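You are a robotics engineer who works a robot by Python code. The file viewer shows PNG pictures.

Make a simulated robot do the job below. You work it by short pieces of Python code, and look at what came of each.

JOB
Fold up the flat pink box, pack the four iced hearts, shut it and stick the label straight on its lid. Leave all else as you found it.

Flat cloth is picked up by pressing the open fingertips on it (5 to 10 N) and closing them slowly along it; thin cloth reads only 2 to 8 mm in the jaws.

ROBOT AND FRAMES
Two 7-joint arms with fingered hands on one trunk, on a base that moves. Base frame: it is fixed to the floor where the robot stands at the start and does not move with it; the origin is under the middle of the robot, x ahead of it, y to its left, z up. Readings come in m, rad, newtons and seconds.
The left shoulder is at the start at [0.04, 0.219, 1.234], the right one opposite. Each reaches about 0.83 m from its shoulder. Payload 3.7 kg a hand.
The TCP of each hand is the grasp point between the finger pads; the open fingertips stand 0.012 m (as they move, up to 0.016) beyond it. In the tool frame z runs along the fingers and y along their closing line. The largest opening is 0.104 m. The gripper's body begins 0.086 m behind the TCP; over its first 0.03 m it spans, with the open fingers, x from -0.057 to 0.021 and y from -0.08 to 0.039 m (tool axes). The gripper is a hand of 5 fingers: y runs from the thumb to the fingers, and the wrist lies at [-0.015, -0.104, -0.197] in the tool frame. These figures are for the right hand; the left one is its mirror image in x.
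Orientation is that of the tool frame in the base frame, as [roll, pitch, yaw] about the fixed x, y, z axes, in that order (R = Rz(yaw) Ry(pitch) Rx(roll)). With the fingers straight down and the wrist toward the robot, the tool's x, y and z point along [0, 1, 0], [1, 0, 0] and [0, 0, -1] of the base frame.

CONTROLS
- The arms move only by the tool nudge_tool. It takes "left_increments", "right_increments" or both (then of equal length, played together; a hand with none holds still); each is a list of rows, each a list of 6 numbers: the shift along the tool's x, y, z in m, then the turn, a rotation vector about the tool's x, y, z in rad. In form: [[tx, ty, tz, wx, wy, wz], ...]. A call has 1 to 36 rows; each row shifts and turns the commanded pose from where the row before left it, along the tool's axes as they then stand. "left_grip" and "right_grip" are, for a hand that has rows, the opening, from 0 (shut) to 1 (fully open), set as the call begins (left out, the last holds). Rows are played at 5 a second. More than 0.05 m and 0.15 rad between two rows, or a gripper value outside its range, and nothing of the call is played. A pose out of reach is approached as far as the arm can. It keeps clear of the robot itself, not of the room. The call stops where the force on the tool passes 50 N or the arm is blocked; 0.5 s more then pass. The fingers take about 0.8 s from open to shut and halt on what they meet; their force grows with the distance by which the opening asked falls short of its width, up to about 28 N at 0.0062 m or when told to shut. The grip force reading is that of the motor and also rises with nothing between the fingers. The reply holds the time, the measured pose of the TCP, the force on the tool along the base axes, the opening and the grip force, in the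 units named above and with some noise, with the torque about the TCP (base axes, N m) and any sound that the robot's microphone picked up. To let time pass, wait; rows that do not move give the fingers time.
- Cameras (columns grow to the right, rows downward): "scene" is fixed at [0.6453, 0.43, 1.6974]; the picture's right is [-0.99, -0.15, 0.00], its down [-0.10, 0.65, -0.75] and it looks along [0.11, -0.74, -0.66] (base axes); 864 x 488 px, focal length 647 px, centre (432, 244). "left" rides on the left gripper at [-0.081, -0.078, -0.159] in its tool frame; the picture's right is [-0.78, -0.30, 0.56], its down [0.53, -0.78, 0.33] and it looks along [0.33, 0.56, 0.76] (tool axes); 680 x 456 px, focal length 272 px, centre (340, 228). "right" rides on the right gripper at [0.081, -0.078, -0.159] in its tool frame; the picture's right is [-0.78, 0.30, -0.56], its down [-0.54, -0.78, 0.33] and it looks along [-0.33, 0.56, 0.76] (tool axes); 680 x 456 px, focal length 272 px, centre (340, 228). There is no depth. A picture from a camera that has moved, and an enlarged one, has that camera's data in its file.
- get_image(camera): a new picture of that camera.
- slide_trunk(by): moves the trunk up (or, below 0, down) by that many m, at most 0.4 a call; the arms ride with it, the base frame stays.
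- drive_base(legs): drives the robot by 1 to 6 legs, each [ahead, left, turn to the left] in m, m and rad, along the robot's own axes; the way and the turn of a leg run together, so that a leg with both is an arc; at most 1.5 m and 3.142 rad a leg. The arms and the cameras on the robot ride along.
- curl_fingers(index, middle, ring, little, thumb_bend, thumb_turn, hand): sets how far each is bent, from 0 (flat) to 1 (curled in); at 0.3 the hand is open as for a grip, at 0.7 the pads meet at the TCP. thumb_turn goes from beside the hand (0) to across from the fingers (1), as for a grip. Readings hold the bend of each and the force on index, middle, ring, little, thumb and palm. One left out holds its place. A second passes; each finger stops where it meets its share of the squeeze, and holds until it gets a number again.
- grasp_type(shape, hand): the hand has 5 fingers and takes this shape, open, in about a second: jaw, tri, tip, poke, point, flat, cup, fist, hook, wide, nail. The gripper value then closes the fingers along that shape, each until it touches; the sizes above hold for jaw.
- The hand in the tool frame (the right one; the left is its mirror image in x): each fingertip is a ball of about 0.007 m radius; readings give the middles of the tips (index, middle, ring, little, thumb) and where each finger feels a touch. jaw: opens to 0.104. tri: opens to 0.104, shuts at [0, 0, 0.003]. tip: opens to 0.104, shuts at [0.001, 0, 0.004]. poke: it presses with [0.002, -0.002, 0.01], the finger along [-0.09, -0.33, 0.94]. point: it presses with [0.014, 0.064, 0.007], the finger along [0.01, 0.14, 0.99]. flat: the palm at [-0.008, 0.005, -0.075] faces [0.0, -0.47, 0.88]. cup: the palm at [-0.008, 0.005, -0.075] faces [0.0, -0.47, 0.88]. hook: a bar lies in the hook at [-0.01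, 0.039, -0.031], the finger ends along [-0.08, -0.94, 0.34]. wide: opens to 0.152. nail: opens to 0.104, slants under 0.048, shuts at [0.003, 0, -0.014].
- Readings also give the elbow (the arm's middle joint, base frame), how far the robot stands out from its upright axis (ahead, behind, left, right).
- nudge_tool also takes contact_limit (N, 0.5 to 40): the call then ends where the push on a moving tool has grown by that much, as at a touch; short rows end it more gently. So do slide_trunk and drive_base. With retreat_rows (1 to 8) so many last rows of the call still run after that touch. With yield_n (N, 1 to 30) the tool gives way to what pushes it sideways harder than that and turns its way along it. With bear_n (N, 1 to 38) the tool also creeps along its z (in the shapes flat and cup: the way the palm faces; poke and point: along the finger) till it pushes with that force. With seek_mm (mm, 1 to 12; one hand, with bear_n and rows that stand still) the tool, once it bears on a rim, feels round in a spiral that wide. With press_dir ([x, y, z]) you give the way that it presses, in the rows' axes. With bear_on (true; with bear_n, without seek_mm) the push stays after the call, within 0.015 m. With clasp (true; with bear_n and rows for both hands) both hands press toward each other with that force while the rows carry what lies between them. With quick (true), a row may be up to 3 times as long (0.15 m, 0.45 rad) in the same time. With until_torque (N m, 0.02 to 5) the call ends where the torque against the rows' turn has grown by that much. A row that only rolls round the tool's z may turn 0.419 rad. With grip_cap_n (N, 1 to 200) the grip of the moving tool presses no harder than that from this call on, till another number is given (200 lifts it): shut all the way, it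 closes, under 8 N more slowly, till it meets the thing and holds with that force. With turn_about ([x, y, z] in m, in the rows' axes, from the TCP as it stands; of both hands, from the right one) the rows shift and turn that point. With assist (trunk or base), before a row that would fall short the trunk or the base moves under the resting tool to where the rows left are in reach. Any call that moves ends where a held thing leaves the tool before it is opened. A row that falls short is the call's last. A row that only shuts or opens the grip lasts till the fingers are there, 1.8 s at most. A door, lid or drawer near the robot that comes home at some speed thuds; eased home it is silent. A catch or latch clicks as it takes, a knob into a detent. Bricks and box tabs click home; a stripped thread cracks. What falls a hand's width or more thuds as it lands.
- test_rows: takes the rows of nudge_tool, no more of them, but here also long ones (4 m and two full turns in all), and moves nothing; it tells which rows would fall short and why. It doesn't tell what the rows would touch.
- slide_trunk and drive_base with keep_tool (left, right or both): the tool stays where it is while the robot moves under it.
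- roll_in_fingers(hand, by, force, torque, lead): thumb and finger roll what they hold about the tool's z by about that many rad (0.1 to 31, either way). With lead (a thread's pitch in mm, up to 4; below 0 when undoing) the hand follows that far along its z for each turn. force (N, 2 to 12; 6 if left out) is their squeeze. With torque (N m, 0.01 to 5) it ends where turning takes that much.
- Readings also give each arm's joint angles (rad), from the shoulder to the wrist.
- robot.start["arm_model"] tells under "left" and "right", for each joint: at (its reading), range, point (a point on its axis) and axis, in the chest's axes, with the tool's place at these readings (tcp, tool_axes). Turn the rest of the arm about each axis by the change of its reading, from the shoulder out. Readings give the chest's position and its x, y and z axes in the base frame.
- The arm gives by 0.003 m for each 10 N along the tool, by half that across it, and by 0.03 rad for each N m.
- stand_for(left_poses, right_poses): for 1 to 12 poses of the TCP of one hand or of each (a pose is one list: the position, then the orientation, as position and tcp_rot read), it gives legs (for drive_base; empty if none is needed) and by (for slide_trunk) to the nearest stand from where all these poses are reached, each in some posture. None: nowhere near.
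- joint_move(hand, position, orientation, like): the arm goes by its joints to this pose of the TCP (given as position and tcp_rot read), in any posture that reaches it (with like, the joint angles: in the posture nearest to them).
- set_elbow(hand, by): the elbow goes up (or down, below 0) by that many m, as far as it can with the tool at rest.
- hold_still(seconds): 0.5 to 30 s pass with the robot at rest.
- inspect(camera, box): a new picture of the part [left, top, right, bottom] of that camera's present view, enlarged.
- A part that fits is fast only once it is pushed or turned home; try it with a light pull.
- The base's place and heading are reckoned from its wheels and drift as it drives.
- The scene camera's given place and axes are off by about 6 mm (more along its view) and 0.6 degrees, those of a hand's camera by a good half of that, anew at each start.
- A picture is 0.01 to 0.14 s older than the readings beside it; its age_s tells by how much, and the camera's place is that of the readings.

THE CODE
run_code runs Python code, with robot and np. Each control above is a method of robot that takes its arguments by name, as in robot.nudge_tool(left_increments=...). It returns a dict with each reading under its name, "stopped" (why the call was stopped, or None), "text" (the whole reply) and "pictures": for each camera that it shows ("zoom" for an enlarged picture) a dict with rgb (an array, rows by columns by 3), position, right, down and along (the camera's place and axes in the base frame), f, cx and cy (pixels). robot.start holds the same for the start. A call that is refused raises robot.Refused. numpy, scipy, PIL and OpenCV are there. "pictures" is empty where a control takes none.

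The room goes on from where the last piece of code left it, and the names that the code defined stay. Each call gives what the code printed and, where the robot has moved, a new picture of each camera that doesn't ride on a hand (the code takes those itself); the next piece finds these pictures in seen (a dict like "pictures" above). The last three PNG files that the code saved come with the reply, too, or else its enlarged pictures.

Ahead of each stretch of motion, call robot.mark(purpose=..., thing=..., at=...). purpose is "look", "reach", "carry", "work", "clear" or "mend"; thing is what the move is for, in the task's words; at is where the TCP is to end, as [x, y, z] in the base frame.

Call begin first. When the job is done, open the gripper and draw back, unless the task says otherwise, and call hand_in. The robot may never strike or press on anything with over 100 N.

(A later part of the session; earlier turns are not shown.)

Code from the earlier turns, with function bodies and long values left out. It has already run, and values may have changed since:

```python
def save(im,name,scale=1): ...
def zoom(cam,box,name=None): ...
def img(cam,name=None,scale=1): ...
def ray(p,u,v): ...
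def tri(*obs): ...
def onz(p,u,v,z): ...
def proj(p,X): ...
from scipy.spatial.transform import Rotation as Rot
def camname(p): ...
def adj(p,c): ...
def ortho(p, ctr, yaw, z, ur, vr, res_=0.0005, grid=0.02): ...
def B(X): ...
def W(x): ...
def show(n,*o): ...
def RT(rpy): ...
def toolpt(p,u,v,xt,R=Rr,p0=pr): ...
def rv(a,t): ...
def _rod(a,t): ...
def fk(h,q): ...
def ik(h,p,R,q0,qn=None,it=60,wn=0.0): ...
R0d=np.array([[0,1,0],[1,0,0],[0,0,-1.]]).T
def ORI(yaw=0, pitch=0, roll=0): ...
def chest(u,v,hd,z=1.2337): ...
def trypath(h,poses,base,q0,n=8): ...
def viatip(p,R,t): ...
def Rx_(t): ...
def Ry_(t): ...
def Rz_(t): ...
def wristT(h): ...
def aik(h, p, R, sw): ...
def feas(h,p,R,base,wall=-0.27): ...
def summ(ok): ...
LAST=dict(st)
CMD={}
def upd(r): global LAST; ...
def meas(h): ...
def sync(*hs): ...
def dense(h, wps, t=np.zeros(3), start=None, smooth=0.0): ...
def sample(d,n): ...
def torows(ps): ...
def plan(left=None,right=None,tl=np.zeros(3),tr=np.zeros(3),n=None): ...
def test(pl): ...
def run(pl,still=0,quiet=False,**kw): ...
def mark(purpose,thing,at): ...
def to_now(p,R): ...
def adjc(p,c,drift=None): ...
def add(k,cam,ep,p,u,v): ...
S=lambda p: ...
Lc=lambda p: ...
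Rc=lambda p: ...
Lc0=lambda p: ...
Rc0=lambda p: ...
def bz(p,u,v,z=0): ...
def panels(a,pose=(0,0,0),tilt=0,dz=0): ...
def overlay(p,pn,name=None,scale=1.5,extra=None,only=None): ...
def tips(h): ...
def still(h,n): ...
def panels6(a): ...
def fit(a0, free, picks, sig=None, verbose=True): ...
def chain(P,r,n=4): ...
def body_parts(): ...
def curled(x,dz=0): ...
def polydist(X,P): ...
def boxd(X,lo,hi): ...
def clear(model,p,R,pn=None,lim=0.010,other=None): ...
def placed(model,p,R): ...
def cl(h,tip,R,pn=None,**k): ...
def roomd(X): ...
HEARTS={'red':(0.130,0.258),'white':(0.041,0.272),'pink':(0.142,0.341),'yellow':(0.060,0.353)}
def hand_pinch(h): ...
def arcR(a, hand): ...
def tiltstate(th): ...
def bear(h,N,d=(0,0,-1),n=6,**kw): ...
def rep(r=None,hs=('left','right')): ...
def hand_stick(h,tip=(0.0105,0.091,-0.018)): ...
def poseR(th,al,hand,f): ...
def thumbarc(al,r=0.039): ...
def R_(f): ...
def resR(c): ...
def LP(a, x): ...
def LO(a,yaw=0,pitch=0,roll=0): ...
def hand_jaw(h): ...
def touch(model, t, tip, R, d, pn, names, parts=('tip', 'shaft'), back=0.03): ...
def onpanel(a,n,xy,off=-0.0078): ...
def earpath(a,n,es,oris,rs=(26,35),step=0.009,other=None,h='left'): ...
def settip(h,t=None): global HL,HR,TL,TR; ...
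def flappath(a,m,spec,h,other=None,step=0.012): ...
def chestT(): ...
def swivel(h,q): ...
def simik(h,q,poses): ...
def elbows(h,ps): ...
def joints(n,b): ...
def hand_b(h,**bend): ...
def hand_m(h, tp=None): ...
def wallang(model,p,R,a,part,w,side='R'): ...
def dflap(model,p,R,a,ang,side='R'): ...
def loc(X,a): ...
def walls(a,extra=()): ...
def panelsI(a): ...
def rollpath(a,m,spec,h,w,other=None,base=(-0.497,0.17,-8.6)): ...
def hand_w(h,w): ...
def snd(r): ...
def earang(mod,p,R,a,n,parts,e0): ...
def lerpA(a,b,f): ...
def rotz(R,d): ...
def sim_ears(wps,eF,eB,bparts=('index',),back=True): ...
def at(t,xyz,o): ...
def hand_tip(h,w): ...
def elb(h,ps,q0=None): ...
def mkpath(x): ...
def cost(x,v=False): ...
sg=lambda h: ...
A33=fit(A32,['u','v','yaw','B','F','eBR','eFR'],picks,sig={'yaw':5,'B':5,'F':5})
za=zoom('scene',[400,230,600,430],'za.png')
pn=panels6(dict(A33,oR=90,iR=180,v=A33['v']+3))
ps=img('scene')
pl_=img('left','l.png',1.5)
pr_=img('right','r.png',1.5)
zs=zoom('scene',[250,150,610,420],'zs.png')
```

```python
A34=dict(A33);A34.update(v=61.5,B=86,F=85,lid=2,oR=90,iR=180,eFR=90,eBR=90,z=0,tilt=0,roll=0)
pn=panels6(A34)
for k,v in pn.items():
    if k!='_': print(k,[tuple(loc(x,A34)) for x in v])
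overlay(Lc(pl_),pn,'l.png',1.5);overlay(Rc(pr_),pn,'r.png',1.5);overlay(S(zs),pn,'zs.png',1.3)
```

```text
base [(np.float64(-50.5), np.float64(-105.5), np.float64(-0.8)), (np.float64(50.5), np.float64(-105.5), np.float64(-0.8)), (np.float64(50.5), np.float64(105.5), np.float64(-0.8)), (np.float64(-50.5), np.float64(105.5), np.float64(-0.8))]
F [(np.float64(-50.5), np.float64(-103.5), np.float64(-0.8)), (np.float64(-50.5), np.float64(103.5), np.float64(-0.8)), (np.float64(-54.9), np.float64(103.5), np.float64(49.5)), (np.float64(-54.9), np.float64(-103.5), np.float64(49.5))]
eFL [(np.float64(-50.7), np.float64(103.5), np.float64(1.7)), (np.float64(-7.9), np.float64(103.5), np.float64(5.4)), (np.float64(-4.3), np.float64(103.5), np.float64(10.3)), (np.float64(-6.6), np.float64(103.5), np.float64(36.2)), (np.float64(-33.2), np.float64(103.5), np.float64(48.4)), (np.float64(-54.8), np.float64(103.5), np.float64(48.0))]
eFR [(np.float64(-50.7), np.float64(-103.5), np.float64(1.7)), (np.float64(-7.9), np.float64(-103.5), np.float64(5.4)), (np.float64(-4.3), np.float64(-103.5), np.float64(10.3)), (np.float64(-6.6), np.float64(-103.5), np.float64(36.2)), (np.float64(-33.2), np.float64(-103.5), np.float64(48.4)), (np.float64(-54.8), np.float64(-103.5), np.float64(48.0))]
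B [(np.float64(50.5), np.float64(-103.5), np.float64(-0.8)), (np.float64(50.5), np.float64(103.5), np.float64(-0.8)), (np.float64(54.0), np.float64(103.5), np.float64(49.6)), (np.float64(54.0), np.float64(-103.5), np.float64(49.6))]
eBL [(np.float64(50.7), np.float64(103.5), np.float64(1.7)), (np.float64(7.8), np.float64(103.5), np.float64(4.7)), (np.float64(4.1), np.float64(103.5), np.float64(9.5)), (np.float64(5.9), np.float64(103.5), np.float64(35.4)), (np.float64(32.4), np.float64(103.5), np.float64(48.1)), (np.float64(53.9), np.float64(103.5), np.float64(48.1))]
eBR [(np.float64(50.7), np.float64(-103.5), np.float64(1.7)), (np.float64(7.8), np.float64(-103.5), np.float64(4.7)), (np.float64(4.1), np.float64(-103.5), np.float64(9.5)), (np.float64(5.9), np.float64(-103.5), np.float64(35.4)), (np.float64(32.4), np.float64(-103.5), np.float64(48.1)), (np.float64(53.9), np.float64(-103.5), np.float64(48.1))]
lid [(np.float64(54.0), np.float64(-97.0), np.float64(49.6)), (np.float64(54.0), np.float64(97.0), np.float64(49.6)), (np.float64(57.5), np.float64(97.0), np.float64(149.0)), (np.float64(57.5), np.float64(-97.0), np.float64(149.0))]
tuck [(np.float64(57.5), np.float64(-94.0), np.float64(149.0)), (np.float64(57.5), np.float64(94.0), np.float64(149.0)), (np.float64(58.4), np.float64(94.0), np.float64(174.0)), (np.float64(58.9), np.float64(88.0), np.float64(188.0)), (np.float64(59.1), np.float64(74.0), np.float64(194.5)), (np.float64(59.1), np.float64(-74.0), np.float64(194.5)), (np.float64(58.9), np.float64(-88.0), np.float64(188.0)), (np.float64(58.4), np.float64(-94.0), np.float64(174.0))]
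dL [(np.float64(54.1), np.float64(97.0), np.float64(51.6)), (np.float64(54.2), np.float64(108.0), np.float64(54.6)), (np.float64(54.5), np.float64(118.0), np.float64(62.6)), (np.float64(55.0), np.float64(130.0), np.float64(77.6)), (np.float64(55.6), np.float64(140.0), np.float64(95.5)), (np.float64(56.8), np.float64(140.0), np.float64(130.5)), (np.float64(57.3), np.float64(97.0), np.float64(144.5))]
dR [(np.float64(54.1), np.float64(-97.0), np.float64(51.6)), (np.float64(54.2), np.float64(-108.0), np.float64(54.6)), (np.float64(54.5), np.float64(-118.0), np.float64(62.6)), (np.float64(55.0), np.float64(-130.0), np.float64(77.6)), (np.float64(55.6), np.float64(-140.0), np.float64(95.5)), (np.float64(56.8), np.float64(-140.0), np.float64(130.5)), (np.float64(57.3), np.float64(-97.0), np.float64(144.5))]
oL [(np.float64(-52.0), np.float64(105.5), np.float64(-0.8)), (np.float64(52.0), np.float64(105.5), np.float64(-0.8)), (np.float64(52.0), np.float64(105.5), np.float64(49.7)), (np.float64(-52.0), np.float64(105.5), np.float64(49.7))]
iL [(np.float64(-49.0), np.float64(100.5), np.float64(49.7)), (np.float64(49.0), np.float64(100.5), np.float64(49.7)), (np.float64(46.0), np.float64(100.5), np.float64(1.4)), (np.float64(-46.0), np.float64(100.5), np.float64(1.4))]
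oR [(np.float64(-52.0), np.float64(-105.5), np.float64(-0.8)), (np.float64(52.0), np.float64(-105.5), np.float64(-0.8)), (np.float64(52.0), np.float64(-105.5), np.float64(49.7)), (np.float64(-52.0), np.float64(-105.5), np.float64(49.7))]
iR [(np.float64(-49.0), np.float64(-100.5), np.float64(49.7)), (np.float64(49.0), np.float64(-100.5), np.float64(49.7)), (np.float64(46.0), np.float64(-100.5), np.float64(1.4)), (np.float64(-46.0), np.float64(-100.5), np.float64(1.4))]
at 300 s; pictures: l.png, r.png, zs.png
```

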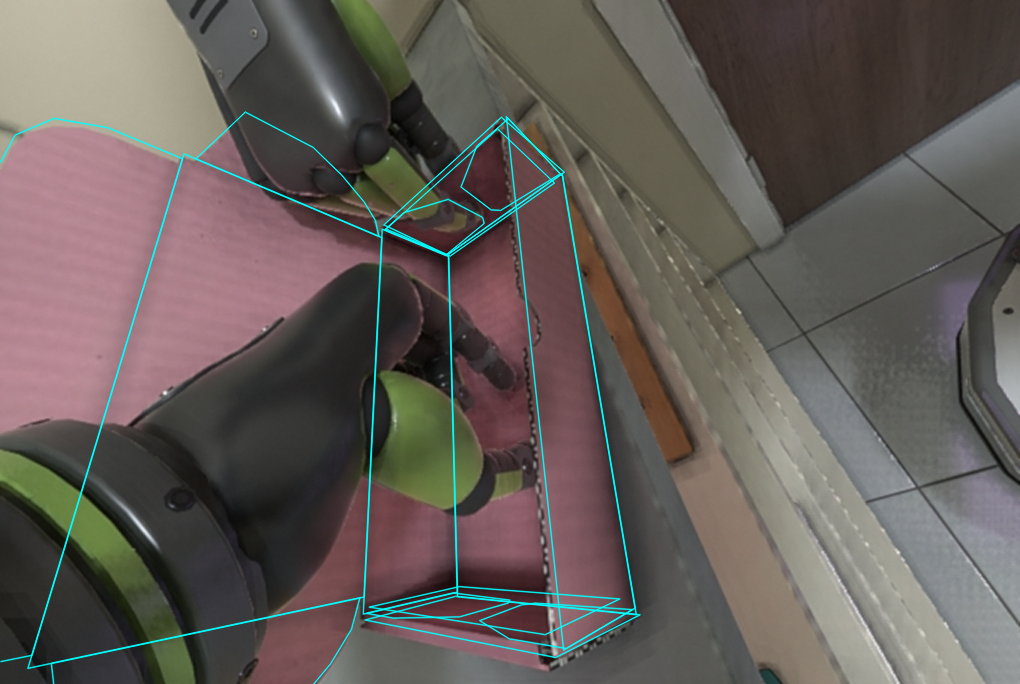

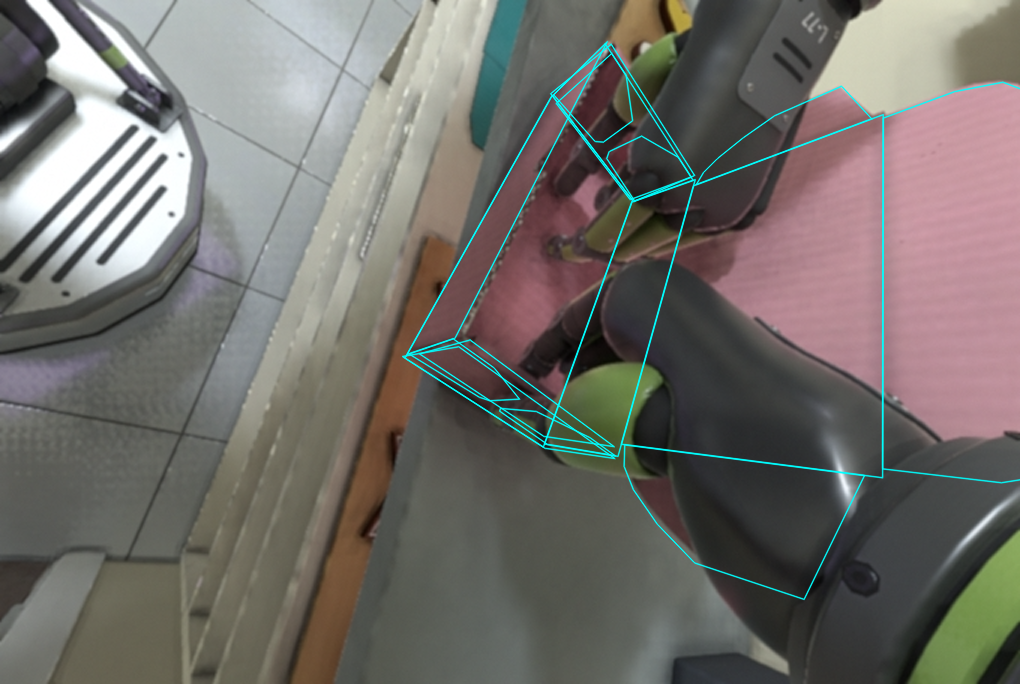

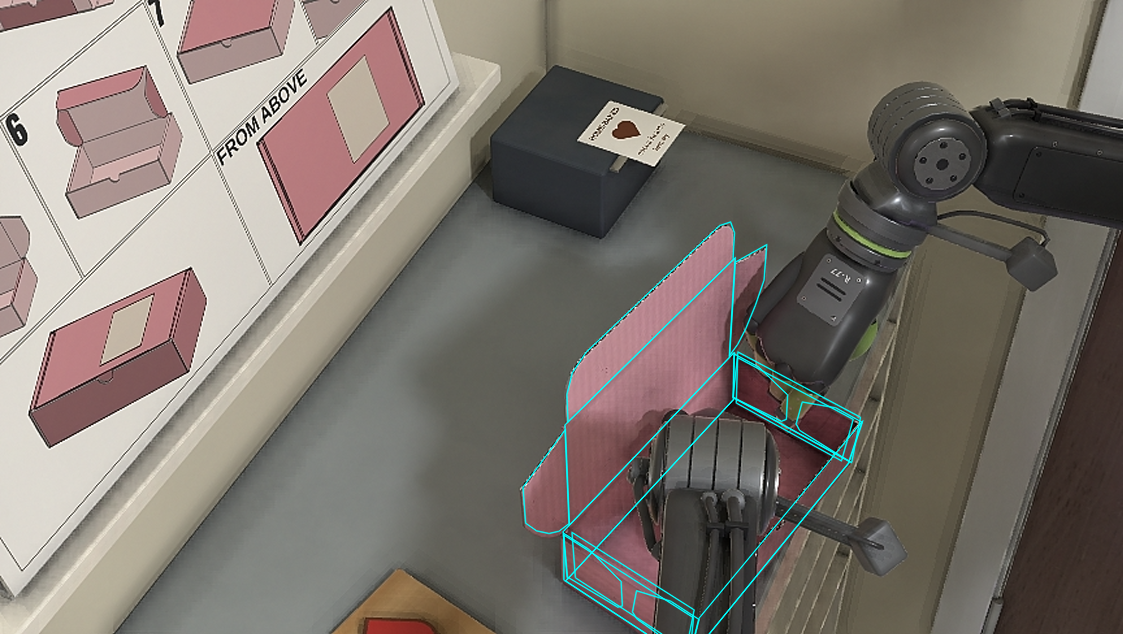

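```python
A34=fit(A34,['u','v','yaw','F','B','lid'],[(Lc(pl_),1.5,[('F',2,553,667),('F',1,632,622),('F',3,501,126),('B',2,362,627),('lid',3,180,160)]),(Rc(pr_),1.5,[('F',3,468,341),('F',0,412,353),('F',2,612,45),('lid',2,884,115)]),(S(zs),1.3,[('dL',5,522,488),('dR',5,767,245),('F',3,861,422)])])
print(loc(tips('left')[0],A34),loc(tips('left')[4],A34),loc(tips('right')[0],A34),loc(tips('right')[4],A34))
rep()
A35=dict(A34);A35.update(u=0,v=60,yaw=-8.6)
def carry(a,b,pose,dz=0):
    p,R=pose;x=(np.array(p)-LP(a,(0,0,0)))@Rz_(np.radians(a['yaw']))
    return LP(b,x*1000)+[0,0,dz],rotz(R,b['yaw']-a['yaw'])
Lp=carry(A34,A35,meas('left'));Rp=carry(A34,A35,meas('right'))
othL=placed(hand_m('left'),*Lp)
mod,ti,tt=hand_tip('right',0.044)
print({k:v.shape for k,v in mod.items()},ti,tt)
Au=A35
e=0
for xyz,o in [((72,-128,88),(0,0,50)),((60,-126,88),(0,0,50)),((45,-124,88),(0,0,50)),((32,-117,88),(0,0,50)),((22,-105,88),(0,0,50)),((20,-92,88),(0,3,50)),((26,-80,88),(0,7,50)),((36,-72,88),(0,10,50))]:
    p,R=at(ti,xyz,o);e=earang(mod,p,R,A35,'dR',('index',),e);b=dict(A35);b['dR']=e
    print(xyz,e,'thumb',loc(p+R@tt,A35),clear(mod,p,R,panelsI(b),0.008,othL),summ(feas('right',p,R,(-0.497,0.17,-8.6))))
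```

```text
resid mm B 2 [ 0.5 -2.3]
  resid mm F 3 [-1.1 -1.9]
  resid mm dL 5 [-2.1  0.6]
  resid mm dR 5 [-2.   1.1]
  resid mm F 3 [-3.3 -0.5]
fit {'u': '-21.6±0.8', 'v': '64.0±0.6', 'yaw': '-13.1±0.2', 'F': '87.1±1.1', 'B': '88.9±2.9', 'lid': '-2.1±4.3'} rms 1.14
[-5.8 -2.4  8.9] [-18.   39.6  10. ] [ -5.5 -98.1  25. ] [  -7.4 -112.5   27.6]
left tcp [-0.0292  0.0844  0.0125] err [-0.1  0.1 -0.9] 0.007 F [-0.2 -0.4 12.9] M [0.26 0.05 0.  ] w 0.0308 ff [1.1, 0.0, 0.0, 0.0, 11.8, 0.0]
    q [0.986, 0.435, -1.421, 1.562, 1.04, -0.794, -0.283] elbow [-0.166  0.459  0.251] index [-27.7  63.    8.9] [-0.001, 0.0215, 0.0035]
right tcp [-0.0545 -0.0478  0.0301] err [-0.7  1.   2.2] 0.005 F [-2.2 -0.8  6.9] M [ 0.16 -0.04  0.06] w 0.0097 ff [14.6, 0.0, 0.1, 0.1, 15.6, 0.0]
    q [0.541, 0.545, -0.62, 1.696, 1.0, -1.384, -0.888] elbow [-0.356 -0.226  0.182] index [-49.1 -30.3  25. ] [0.0, 0.0189, 0.002]
{'palm': (24, 4), 'wrist': (4, 4), 'cam': (4, 4), 'index': (14, 4), 'thumb': (14, 4), 'middle': (13, 4), 'ring': (13, 4), 'little': (13, 4)} [0.0005 0.0284 0.0036] [ 0.     -0.0294  0.003 ]
(72, -128, 88) 0.0 thumb [  14.1 -128.8   88. ]  [ -30,  50] 1.00 [  15,  50] 0.29 
(60, -126, 88) 4.0 thumb [   2.1 -126.8   88. ] index-dR:0 [ -30,  50] 0.94 [  10,  50] 0.32 
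(45, -124, 88) 36.0 thumb [ -12.9 -124.8   88. ] index-dR:0 [ -30,  45] 0.88 [  10,  45] 0.33 
(32, -117, 88) 66.0 thumb [ -25.9 -117.8   88. ] index-dR:0 [ -30,  50] 0.82 [   5,  50] 0.40 
(22, -105, 88) 94.0 thumb [ -35.9 -105.8   88. ] index-dR:1 [ -30,  50] 0.77 [   5,  50] 0.47 
(20, -92, 88) 114.0 thumb [-37.9 -90.4  86. ] index-dR:0 [ -20,  50] 0.71 [   0,  50] 0.59 
(26, -80, 88) 138.0 thumb [-31.5 -75.4  83.5] index-dR:1 [ -15,  50] 0.69 [   0,  50] 0.62 
(36, -72, 88) 160.0 thumb [-21.1 -65.1  81.5] index-dR:0 index-lid:7 [ -10,  55] 0.70 [   0,  55] 0.52
at 300 s; pictures: none, as the robot has not moved
```

```python
sync()
L0,R0=CMD['left'],CMD['right']
fs=[0,0,0.08,0.25,0.5,0.75,0.92,1,1]
def tiltL(pose,deg,a):
    # tip the left hand about the thumb tip so that the index takes its share
    p,R=pose;tf=np.array(LAST['left_fingertips']);th=p+R@tf[4];ix=p+R@tf[0];d=ix-th;d[2]=0;ax=np.cross([0,0,1.],d/np.linalg.norm(d))
    Q=Rot.from_rotvec(ax*np.radians(deg)).as_matrix();return th+Q@(p-th),Q@R
pl={'left':[L0]+[tiltL(carry(A34,lerpA(A34,A35,f),L0),2.0*f,A35) for f in fs],'right':[R0]+[carry(A34,lerpA(A34,A35,f),R0) for f in fs]}
print(pl['left'][-1][0]+pl['left'][-1][1]@np.array(LAST['left_fingertips'][0]),tips('left')[0])
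r=test(pl)
if 'every row' in r['text']:
    mark('carry','the pink box (slide it fully onto the shelf)',pl['right'][-1][0])
    r=run(pl,bear_n=2.5)
    print(r['text'][:600])
    pl_=img('left');pr_=img('right');overlay(Lc(pl_),panels6(A35),'l.png',1.5);overlay(Rc(pr_),panels6(A35),'r.png',1.5)
```

```text
[-0.0061  0.0586  0.0073] [-0.0277  0.063   0.0089]
rows 9 TEST: every row is in reach
left fingertips at the last pose, as now bent (base frame): [[0.652, -0.249, 0.822], [0.655, -0.226, 0.874], [0.67, -0.225, 0.886], [0.68, -0.226, 0.894], [0.658, -0.206, 0.824]]
right fingertips at the last pose, as now bent (base frame): [[0.609, -0.341, 0.844], [0.603, -0.349, 0.909], [0.615, -0.356, 0.918], [0.625, -0.361, 0.925], [0.601, -0.353, 0.847]]
extra {'left_touch': [[-0.0034, 0.023, 0.0122], None, None, None, None], 'right_touch': [[0.0001, 0.0148, 0.0027], None, None, None, [0.001, 0.0085, 0.0001]]}
left tcp [-0.0118  0.0829  0.0138] err [-2.6  3.2  2.1] 0.005 F [-0.4 -0.2  2. ] M [ 0.    0.   -0.07] w 0.0278 ff [1.0, 0.0, 0.0, 0.1, 0.1, 0.0]
    q [1.004, 0.393, -1.408, 1.511, 0.991, -0.846, -0.197] elbow [-0.159  0.446  0.255] index [-7.4 62.7  9.2] [0.0004, 0.0208, 0.0039]
right tcp [-0.0254 -0.0543  0.0322] err [-1.4 -0.3  2.1] 0.002 F [-1.   0.6  1.1] M [ 0.1  -0.01  0.06] w 0.0097 ff [13.9, 0.1, 0.0, 0.0, 13.9, 0.0]
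    q [0.628, 0.504, -0.637, 1.552, 1.054, -1.396, -1.031] elbow [-0.33  -0.221  0.192] index [-21.5 -36.5  27.1] [0.0, 0.0189, 0.002]
time_s: 302.3
left_position: [0.6527, -0.228, 0.8355]
left_tcp_rot: [-3.103, -0.176, -0.138]
left_contact_force: [-0.4, -0.1, 2.0]
left_moment: [0.0, 0.0, -0.07]
left_gripper_width: 0.0278
left_grasp_force: 0.3
left_shape: tip
left_bend: [0.58, 0.93, 0.95, 0.96, 0.59, 1.0]
left_finger forces: [1.0, 0.0, 0.0, 0.1, 0.1, 0.0]
left_fingertips: [[0.0004, 0.0208, 0.0039], [0.0079, -0.0041, -0.0465], [0.0256, -0.0069, -0.0559], [0.0358, -0.0079, -0.0618], [0.0005, -0.0222, 0.0026]]
left_touch: [[-0.0034, 0.023, 0.0122], -, -, -, -]
left_joint angles: [1.004, 0.393, -1.408, 1.511, 0.991, -0.846, -0.19
at 302 s; pictures: scene, l.png, r.png
```

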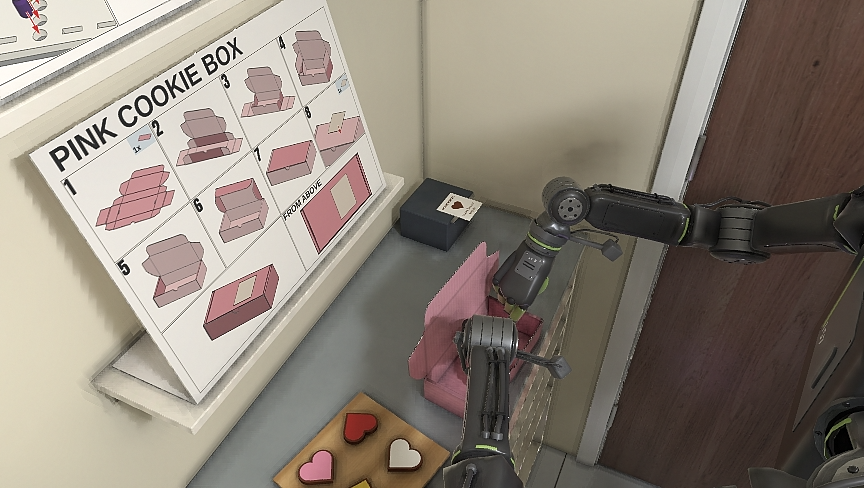

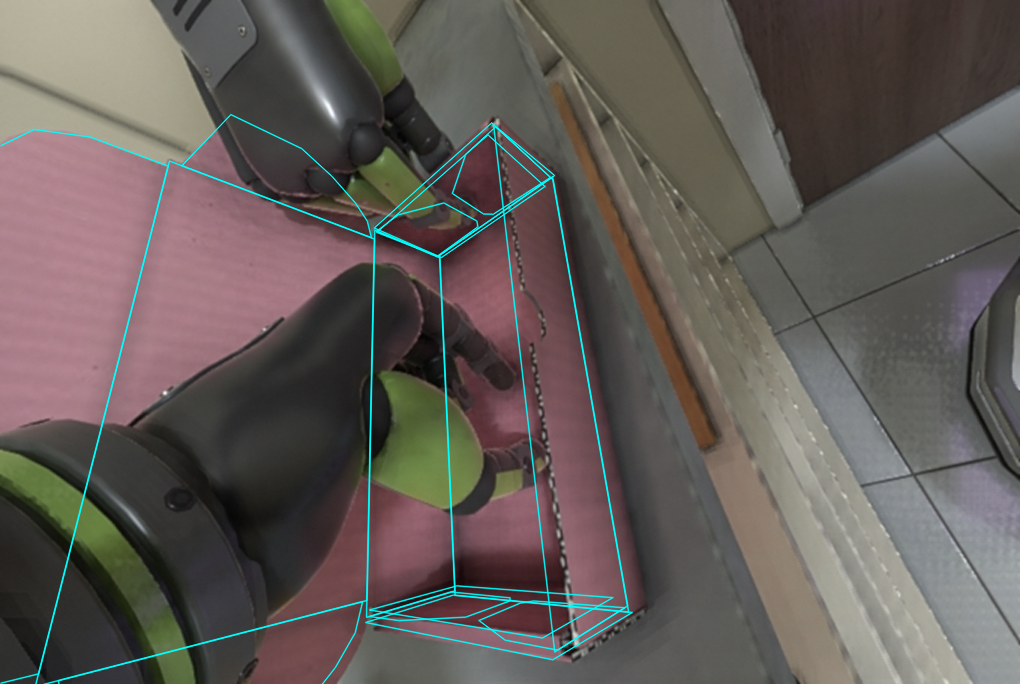

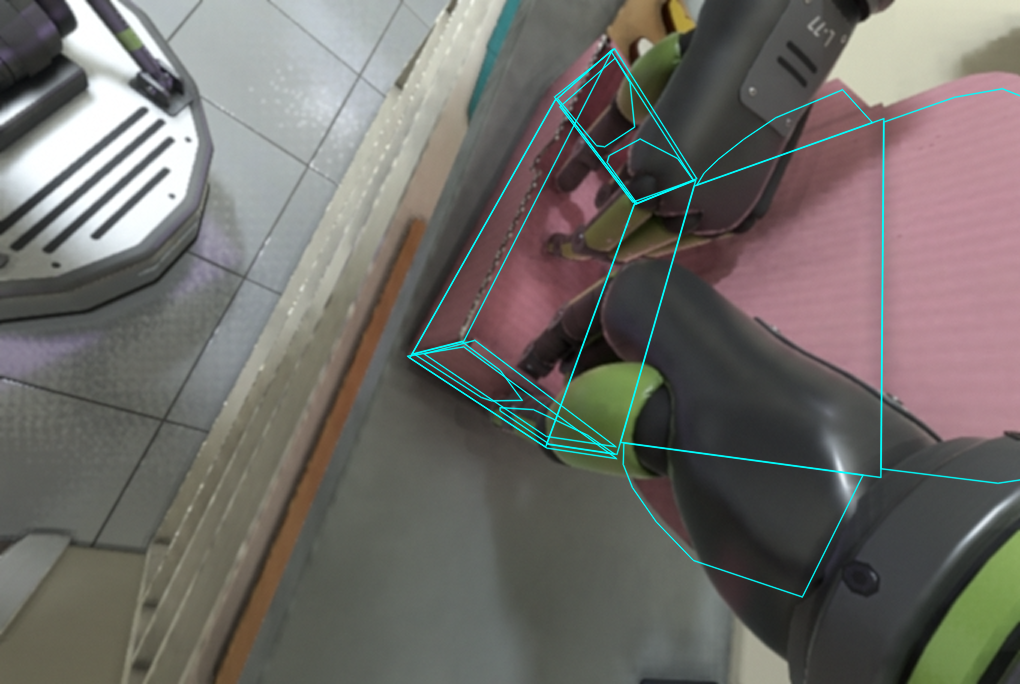

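```python
sync()
mark('work','the pink box (hold its floor down)',CMD['left'][0])
r=bear('left',16,n=6)
pl_=img('left','l.png',1.5);pr_=img('right','r.png',1.5);zs=zoom('scene',[250,150,610,420]);save(zs['rgb'],'zs.png',1.3)
print(r['left_finger forces'])
```

```text
{'left_mean force': [-0.21, 0.89, 13.07], 'left_still pressing with': 16, 'left_touch': [[-0.0032, 0.0196, 0.0118], None, None, None, None], 'right_mean force': [0.25, -0.26, 2.17], 'right_touch': [[-0.0003, 0.016, 0.0019], None, None, None, [0.0015, 0.008, 0.0007]]}
left tcp [-0.0103  0.0812  0.0136] err [0. 0. 0.] 0.000 F [-1.   1.8 17.1] M [-0.32 -0.05  0.  ] w 0.0271 ff [16.9, 0.1, 0.0, 0.1, 0.0, 0.1]
    q [0.993, 0.389, -1.403, 1.497, 0.99, -0.82, -0.209] elbow [-0.158  0.443  0.252] index [-6.9 63.   9.5] [-0.0003, 0.0186, 0.0038]
[0.61, 0.93, 0.95, 0.96, 0.59, 1.0] [-0.0003, 0.0186, 0.0038] [[-0.0069  0.063   0.0095]
 [-0.0114  0.0843  0.0608]
 [ 0.0037  0.0894  0.0733]]
[16.9, 0.1, 0.0, 0.1, 0.0, 0.1]
at 304 s; pictures: scene, l.png, r.png, zs.png
```

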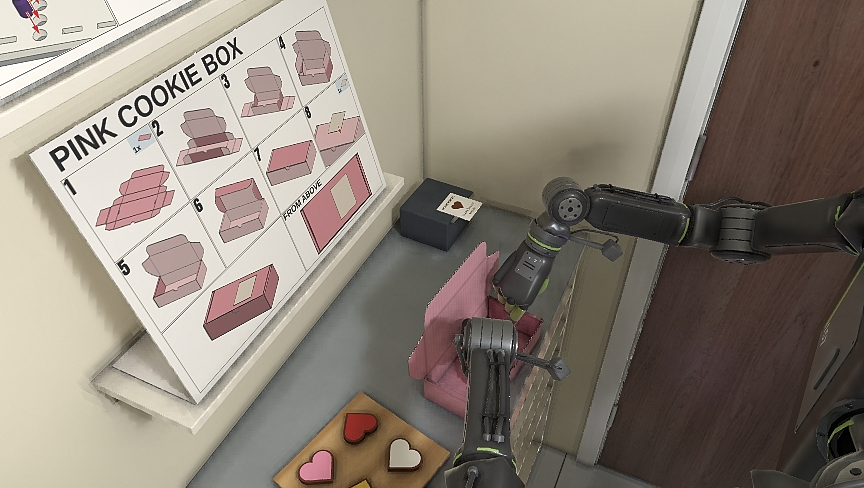

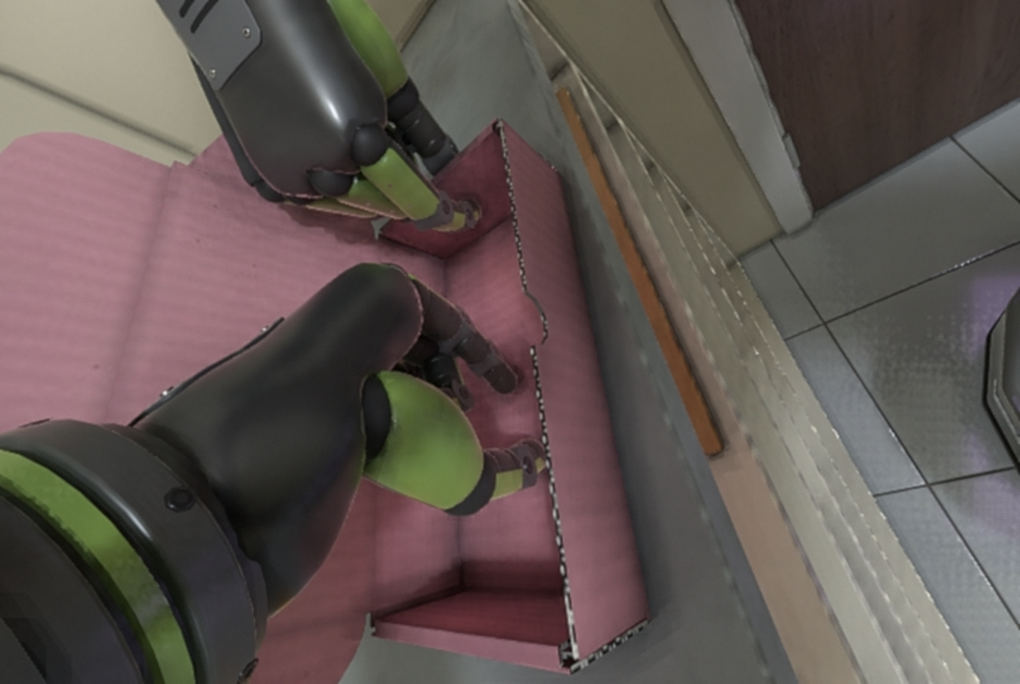

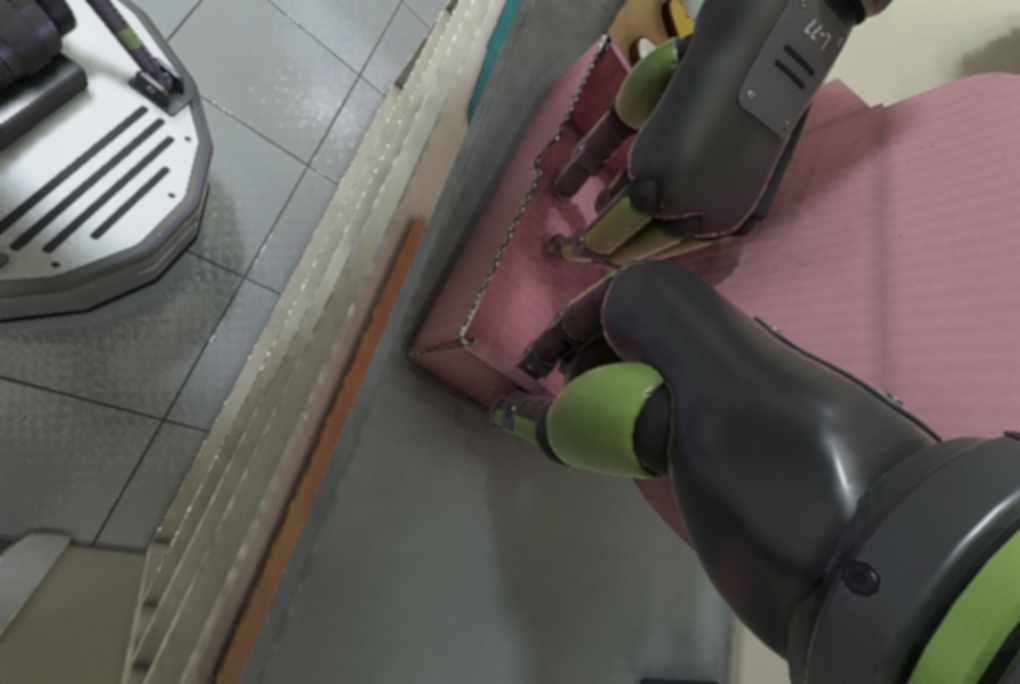

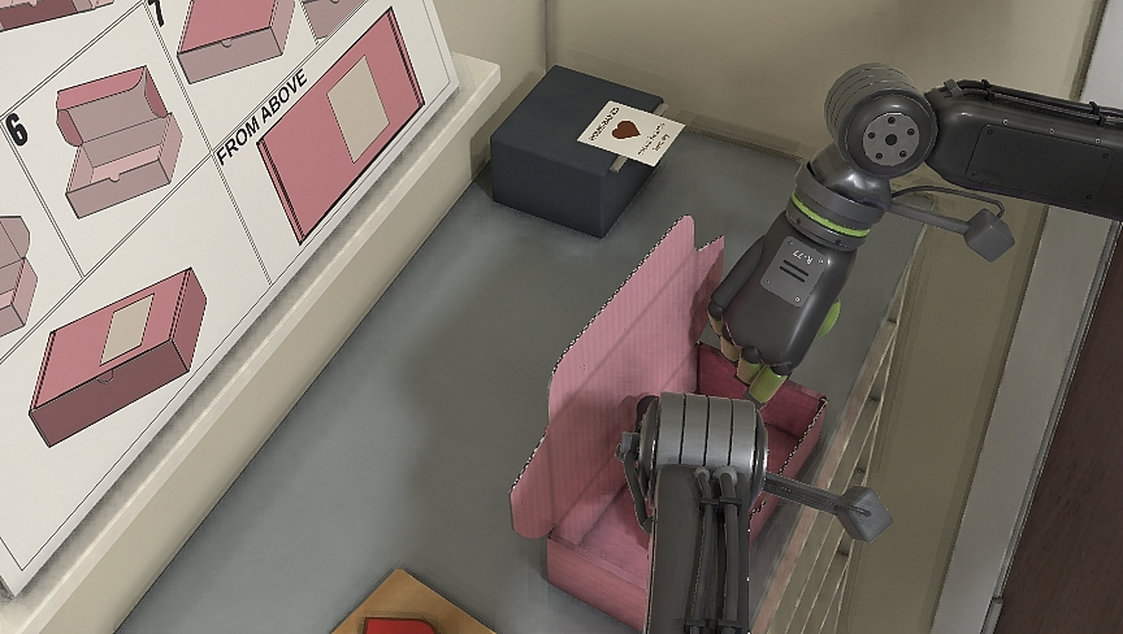

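```python
A35=fit(A35,['u','v','yaw','F','B','lid'],[(Lc(pl_),1.5,[('F',2,574,669),('F',1,649,620),('F',3,500,121),('B',2,372,627),('lid',3,174,163)]),(Rc(pr_),1.5,[('F',3,466,341),('F',0,412,353),('F',2,607,37),('lid',2,884,107)]),(S(zs),1.3,[('dL',5,511,490),('dR',5,723,236),('F',3,826,398)])])
Au=A35
print([loc(x,A35) for x in tips('left')[[0,4]]],[loc(x,A35) for x in tips('right')[[0,4]]])
othL=placed(hand_m('left'),*meas('left'))
mod,ti,tt=hand_tip('right',0.044)
sync('right');p0,R0=CMD['right']
def ang(R,a):
    Q=Rz_(-np.radians(a['yaw']))@R@R0d.T
    e=Rot.from_matrix(Q).as_euler('ZXY',degrees=True);return np.round([e[0],-e[2],e[1]],1)
print('now',loc(p0+R0@ti,A35),ang(R0,A35))
wps=[((-10,-92,50),(86,-8,-8)),((-12,-98,72),(78,-4,0)),((-2,-130,88),(52,0,20)),((35,-165,92),(22,0,38)),((68,-160,90),(3,0,48)),((72,-135,88),(0,0,50))]
pl=plan(right=[(LP(A35,x),LO(A35,*o),0.03) for x,o in wps],tr=ti)
pn=panelsI(A35)
for p,R in pl['right']: print(loc(p+R@ti,A35),loc(p+R@tt,A35),ang(R,A35),clear(mod,p,R,pn,0.010,othL))
q,E,Wr=elb('right',pl['right']);print(np.round(q,2)[::2],E[:,1].min(),Wr[:,1].min())
r=test(pl)
```

```text
resid mm F 3 [-2.2 -0.7]
  resid mm dL 5 [-1.9  1.8]
fit {'u': '-3.9±1.1', 'v': '61.4±0.5', 'yaw': '-7.3±0.2', 'F': '86.9±1.4', 'B': '89.0±2.6', 'lid': '-2.1±3.7'} rms 1.02
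[array([-3.2,  1.1,  9.5]), array([-14.3,  40.4,  11.5])] [array([ -4.5, -98.6,  26.9]), array([  -7.4, -113.9,   29.6])]
now [ -4.7 -90.3  23.8] [ 87.7  -9.7 -10.2]
[ -4.7 -90.3  23.8] [  -8.3 -147.2   34.1] [ 87.7  -9.7 -10.2] index-iR:2 middle-iR:3 middle-sR:3 middle-oR:4 index-eFR:5 index-oR:7 index-eBR:7
[-10.1 -92.3  50.9] [ -15.1 -149.3   59.4] [85.6 -7.8 -7.7] index-iR:-0 index-sR:-0 index-oR:5 index-eFR:7
[-11.3 -95.9  64.3] [ -20.4 -152.8   70.2] [80.7 -5.3 -2.9] index-iR:5 index-sR:5 index-oR:7
[ -11.1 -100.9   73.4] [ -24.8 -157.    77.3] [75.6 -3.3  1.7] 
[  -9.  -107.7   76.9] [ -28.  -162.4   79.2] [70.1 -1.8  5.9] little-dR:9
[  -6.8 -114.6   80.3] [ -31.  -167.2   81.6] [64.6 -0.8 10.1] little-dR:8
[  -4.7 -121.4   83.7] [ -33.9 -171.4   84.3] [59.  -0.2 14.5] 
[  -2.5 -128.3   87.1] [ -36.5 -175.2   87.5] [53.4  0.  18.9] 
[   3.7 -135.4   88.6] [ -35.  -178.5   88.3] [47.7  0.7 22.7] 
[  11.3 -142.5   89.4] [ -31.8 -181.3   88.6] [41.8  1.2 26.4] 
[  18.9 -149.7   90.3] [ -28.1 -183.6   89.3] [35.8  1.4 30.2] 
[  26.5 -156.9   91.1] [ -23.9 -185.6   90.4] [29.5  1.  33.9] 
[  34.1 -164.1   91.9] [ -19.  -187.2   91.9] [22.8  0.1 37.6] 
[  44.6 -163.5   91.4] [ -10.7 -180.7   91.2] [16.7  0.5 40.9] 
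[  55.7 -161.9   90.7] [  -1.2 -172.8   90.4] [10.5  0.5 44.3] 
[  66.7 -160.2   90.1] [   9.  -164.8   90. ] [ 3.8  0.1 47.6] 
[  72. -135.   88.] [  14.1 -135.8   88. ] [-0. -0. 50.] 
[[ 0.63  0.5  -0.63  1.53  1.06 -1.39 -1.05]
 [ 0.66  0.52 -0.55  1.55  1.17 -1.5  -0.9 ]
 [ 0.65  0.53 -0.48  1.5   1.24 -1.52 -0.75]
 [ 0.63  0.54 -0.4   1.46  1.29 -1.52 -0.59]
 [ 0.59  0.55 -0.32  1.43  1.33 -1.49 -0.44]
 [ 0.54  0.56 -0.24  1.41  1.34 -1.42 -0.29]
 [ 0.49  0.55 -0.17  1.4   1.34 -1.35 -0.12]
 [ 0.42  0.51 -0.11  1.43  1.29 -1.21  0.06]
 [ 0.36  0.43 -0.1   1.5   1.18 -1.06  0.26]] -0.23566461846017545 -0.2709619623210907
rows 16 TEST: every row is in reach
right fingertips at the last pose, as now bent (base frame): [[0.656, -0.402, 0.91], [0.615, -0.44, 0.942], [0.607, -0.453, 0.934], [0.601, -0.463, 0.928], [0.642, -0.394, 0.911]]
at 304 s; pictures: scene
```

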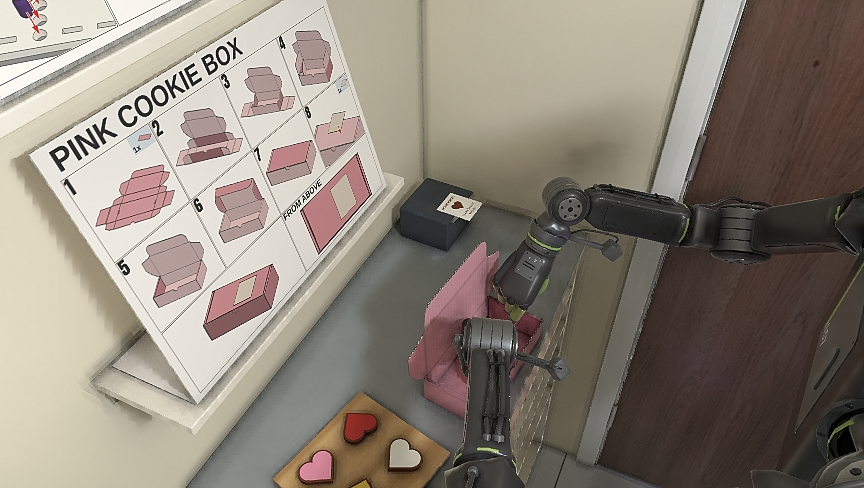

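```python
sync('left');L0=CMD['left']
def tiltAbout(pose,deg,k=0):
    p,R=pose;tf=np.array(LAST['left_fingertips']);th=p+R@tf[4];ix=p+R@tf[0];d=ix-th;d[2]=0;ax=np.cross([0,0,1.],d/np.linalg.norm(d))
    Q=Rot.from_rotvec(ax*np.radians(deg)).as_matrix();c=ix if k==0 else th;return c+Q@(p-c),Q@R
L1=tiltAbout(L0,-2.2)
r=run({'left':[L0,L1,L1,L1]},bear_n=16,press_dir=[float(x) for x in L1[1].T@np.array([0,0,-1.])],bear_on=True);sync('left')
if not r.get('stopped'):
    sync('right');p0,R0=CMD['right']
    wps=[((-8,-86,48),(87,-9,-9)),((-12,-94,72),(78,-4,0)),((-4,-130,88),(52,0,20)),((35,-163,92),(22,0,38)),((66,-158,90),(4,0,47)),((73,-138,88),(0,0,50))]
    pl=plan(right=[(LP(A35,x),LO(A35,*o),0.025) for x,o in wps],tr=ti)
    pl['right']=[pl['right'][0]]*2+pl['right']
    mark('reach','right dust flap of the lid',pl['right'][-1][0])
    r=run(pl,right_grip=0.044/0.104)
    print(LAST['left_finger forces'],[loc(x,A35) for x in tips('right')[[0,4]]])
    pl_=img('left');pr_=img('right');overlay(Lc(pl_),panels6(A35),'l.png',1.5);overlay(Rc(pr_),panels6(A35),'r.png',1.5)
```

```text
extra {'left_mean force': [-0.86, 3.89, 17.52], 'left_still pressing with': 16, 'left_touch': [[-0.0029, 0.023, 0.0123], None, None, None, [-0.0032, -0.0241, 0.0119]], 'right_mean force': [-0.36, -0.79, 2.07], 'right_touch': [[0.0006, 0.0166, 0.0021], None, None, None, [0.0016, 0.0079, 0.0008]]}
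left tcp [-0.0106  0.0816  0.0132] err [-0.2  0.3  0.3] 0.010 F [-2.5  3.3 15.7] M [-0.12  0.02  0.04] w 0.0277 ff [12.0, 0.1, 0.0, 0.1, 4.0, 0.0]
    q [0.979, 0.408, -1.395, 1.51, 0.997, -0.791, -0.22] elbow [-0.163  0.451  0.249] index [-5.8 60.2  9. ] [0.0004, 0.0219, 0.0046]
extra {'left_still pressing with': 16, 'left_touch': [[-0.0037, 0.0237, 0.0119], None, None, None, [-0.003, -0.0249, 0.0116]]}
right tcp [ 0.0241 -0.0832  0.0899] err [ 1.8  0.9 -0.1] 0.005 F [0.  0.3 0.6] M [0.02 0.04 0.01] w 0.0448 ff [0.1, 0.0, 0.0, 0.1, 0.0, 0.1]
    q [0.365, 0.426, -0.105, 1.501, 1.173, -1.072, 0.26] elbow [-0.387 -0.201  0.15 ] index [ 52.7 -83.3  87.6] [0.0006, 0.0284, 0.0041]
[3.5, 0.0, 0.0, 0.0, 12.9, 0.0] [array([  74.6, -136.3,   87.6]), array([  15.9, -137.8,   88.3])]
at 310 s; pictures: scene, l.png, r.png
```

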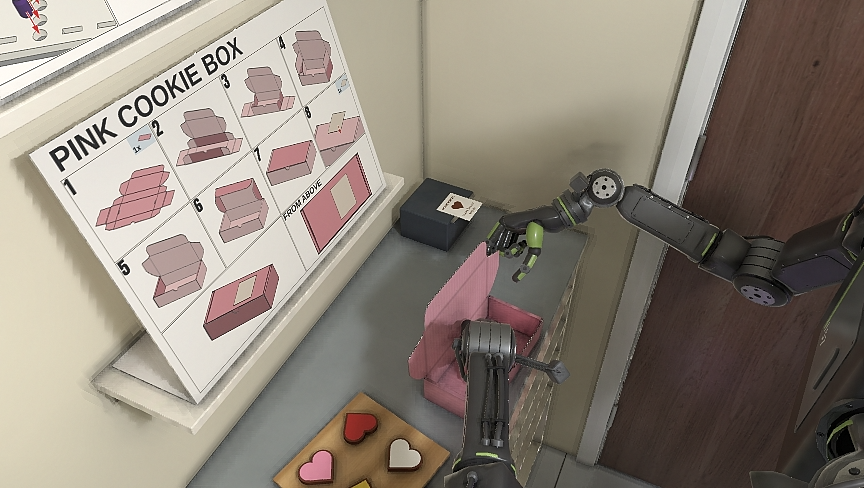

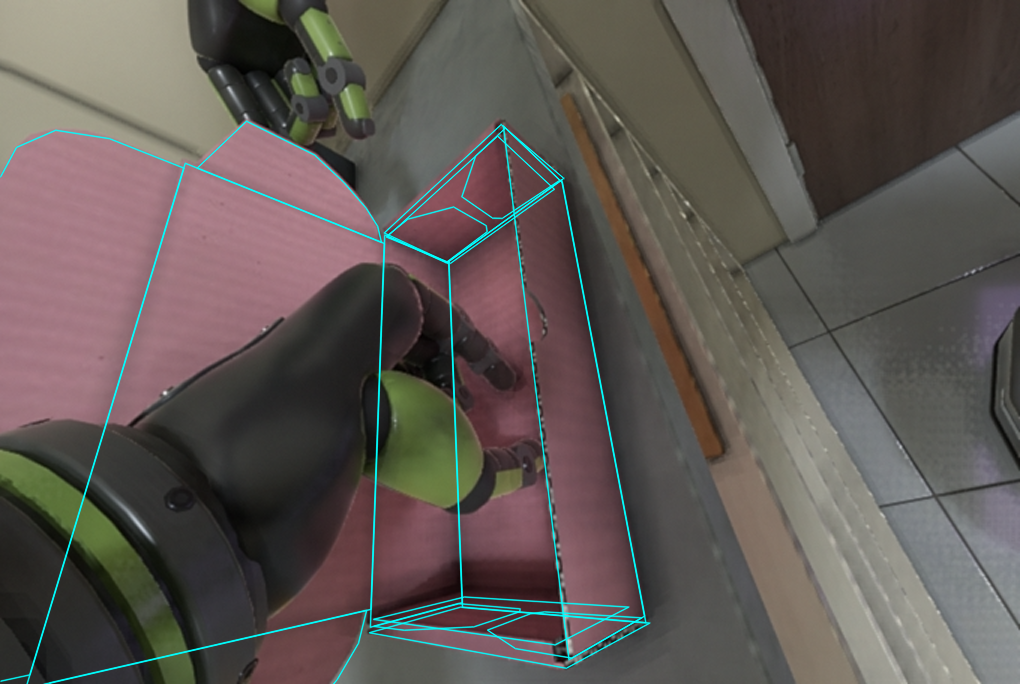

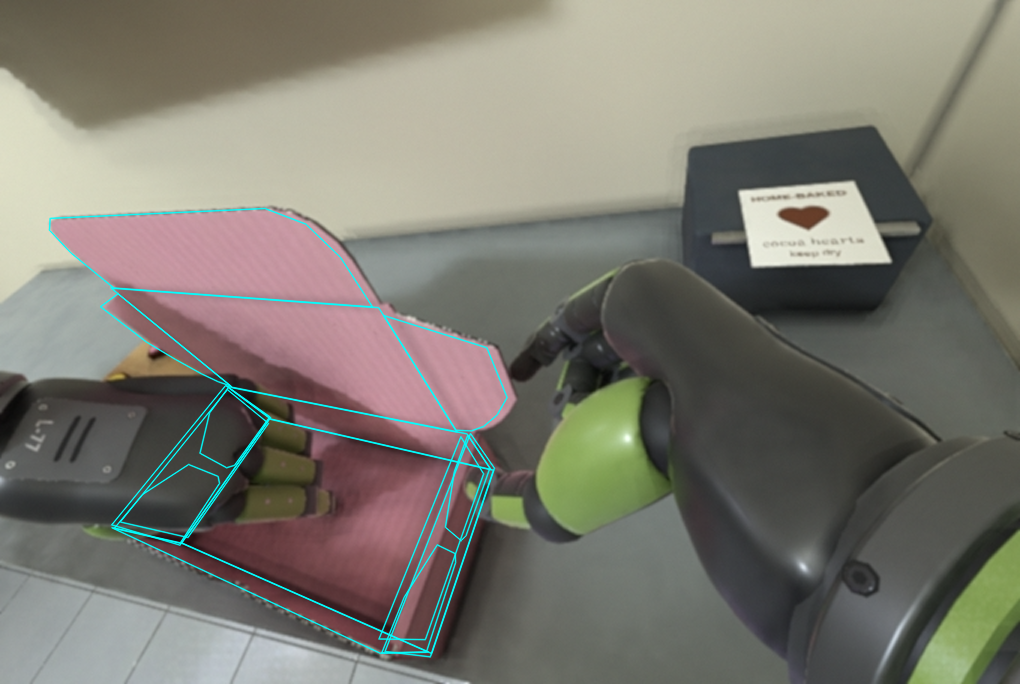

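```python
zLab_r=zoom('right',[440,70,640,220]);zBox_r=pr_
wps=[((70,-129,90),(0,0,50),0.015),((58,-127,90),(0,0,50),0.008),((43,-125,90),(0,0,50),0.008),((29,-118,89),(0,0,50),0.008),((19,-106,88),(0,0,50),0.008)]
pl=plan(right=[(LP(A35,x),LO(A35,*o),s) for x,o,s in wps],tr=ti)
mark('work','right dust flap of the lid (fold it in)',pl['right'][-1][0])
r=run(pl)
print(LAST['left_finger forces'],LAST['left_contact_force'],[loc(x,A35) for x in tips('right')[[0,4]]])
b=dict(A35);b['dR']=95
pl_=img('left');pr_=img('right');overlay(Lc(pl_),panels6(b),'l.png',1.5);overlay(Rc(pr_),panels6(b),'r.png',1.5)
```

```text
extra {'left_still pressing with': 16, 'left_touch': [[-0.002, 0.022, 0.0127], None, None, None, [-0.004, -0.0244, 0.0123]], 'right_touch': [[0.0022, 0.0279, 0.0119], None, None, None, None]}
right tcp [-0.0277 -0.0471  0.0892] err [-0.5 -1.6 -0.8] 0.004 F [ 0.7 -0.7 -1. ] M [-0.    0.01 -0.03] w 0.0429 ff [1.0, 0.0, 0.1, 0.0, 0.0, 0.0]
    q [0.183, 0.428, -0.099, 1.765, 1.082, -1.051, 0.4] elbow [-0.437 -0.193  0.133] index [ -1.9 -46.4  87.2] [0.0011, 0.0255, 0.0043]
[1.5, 0.0, 0.0, 0.0, 14.5, 0.0] [0.1, 0.2, 15.5] [array([  15.7, -106.7,   87.2]), array([ -40.1, -108.5,   87.5])]
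at 312 s; pictures: scene, l.png, r.png
```

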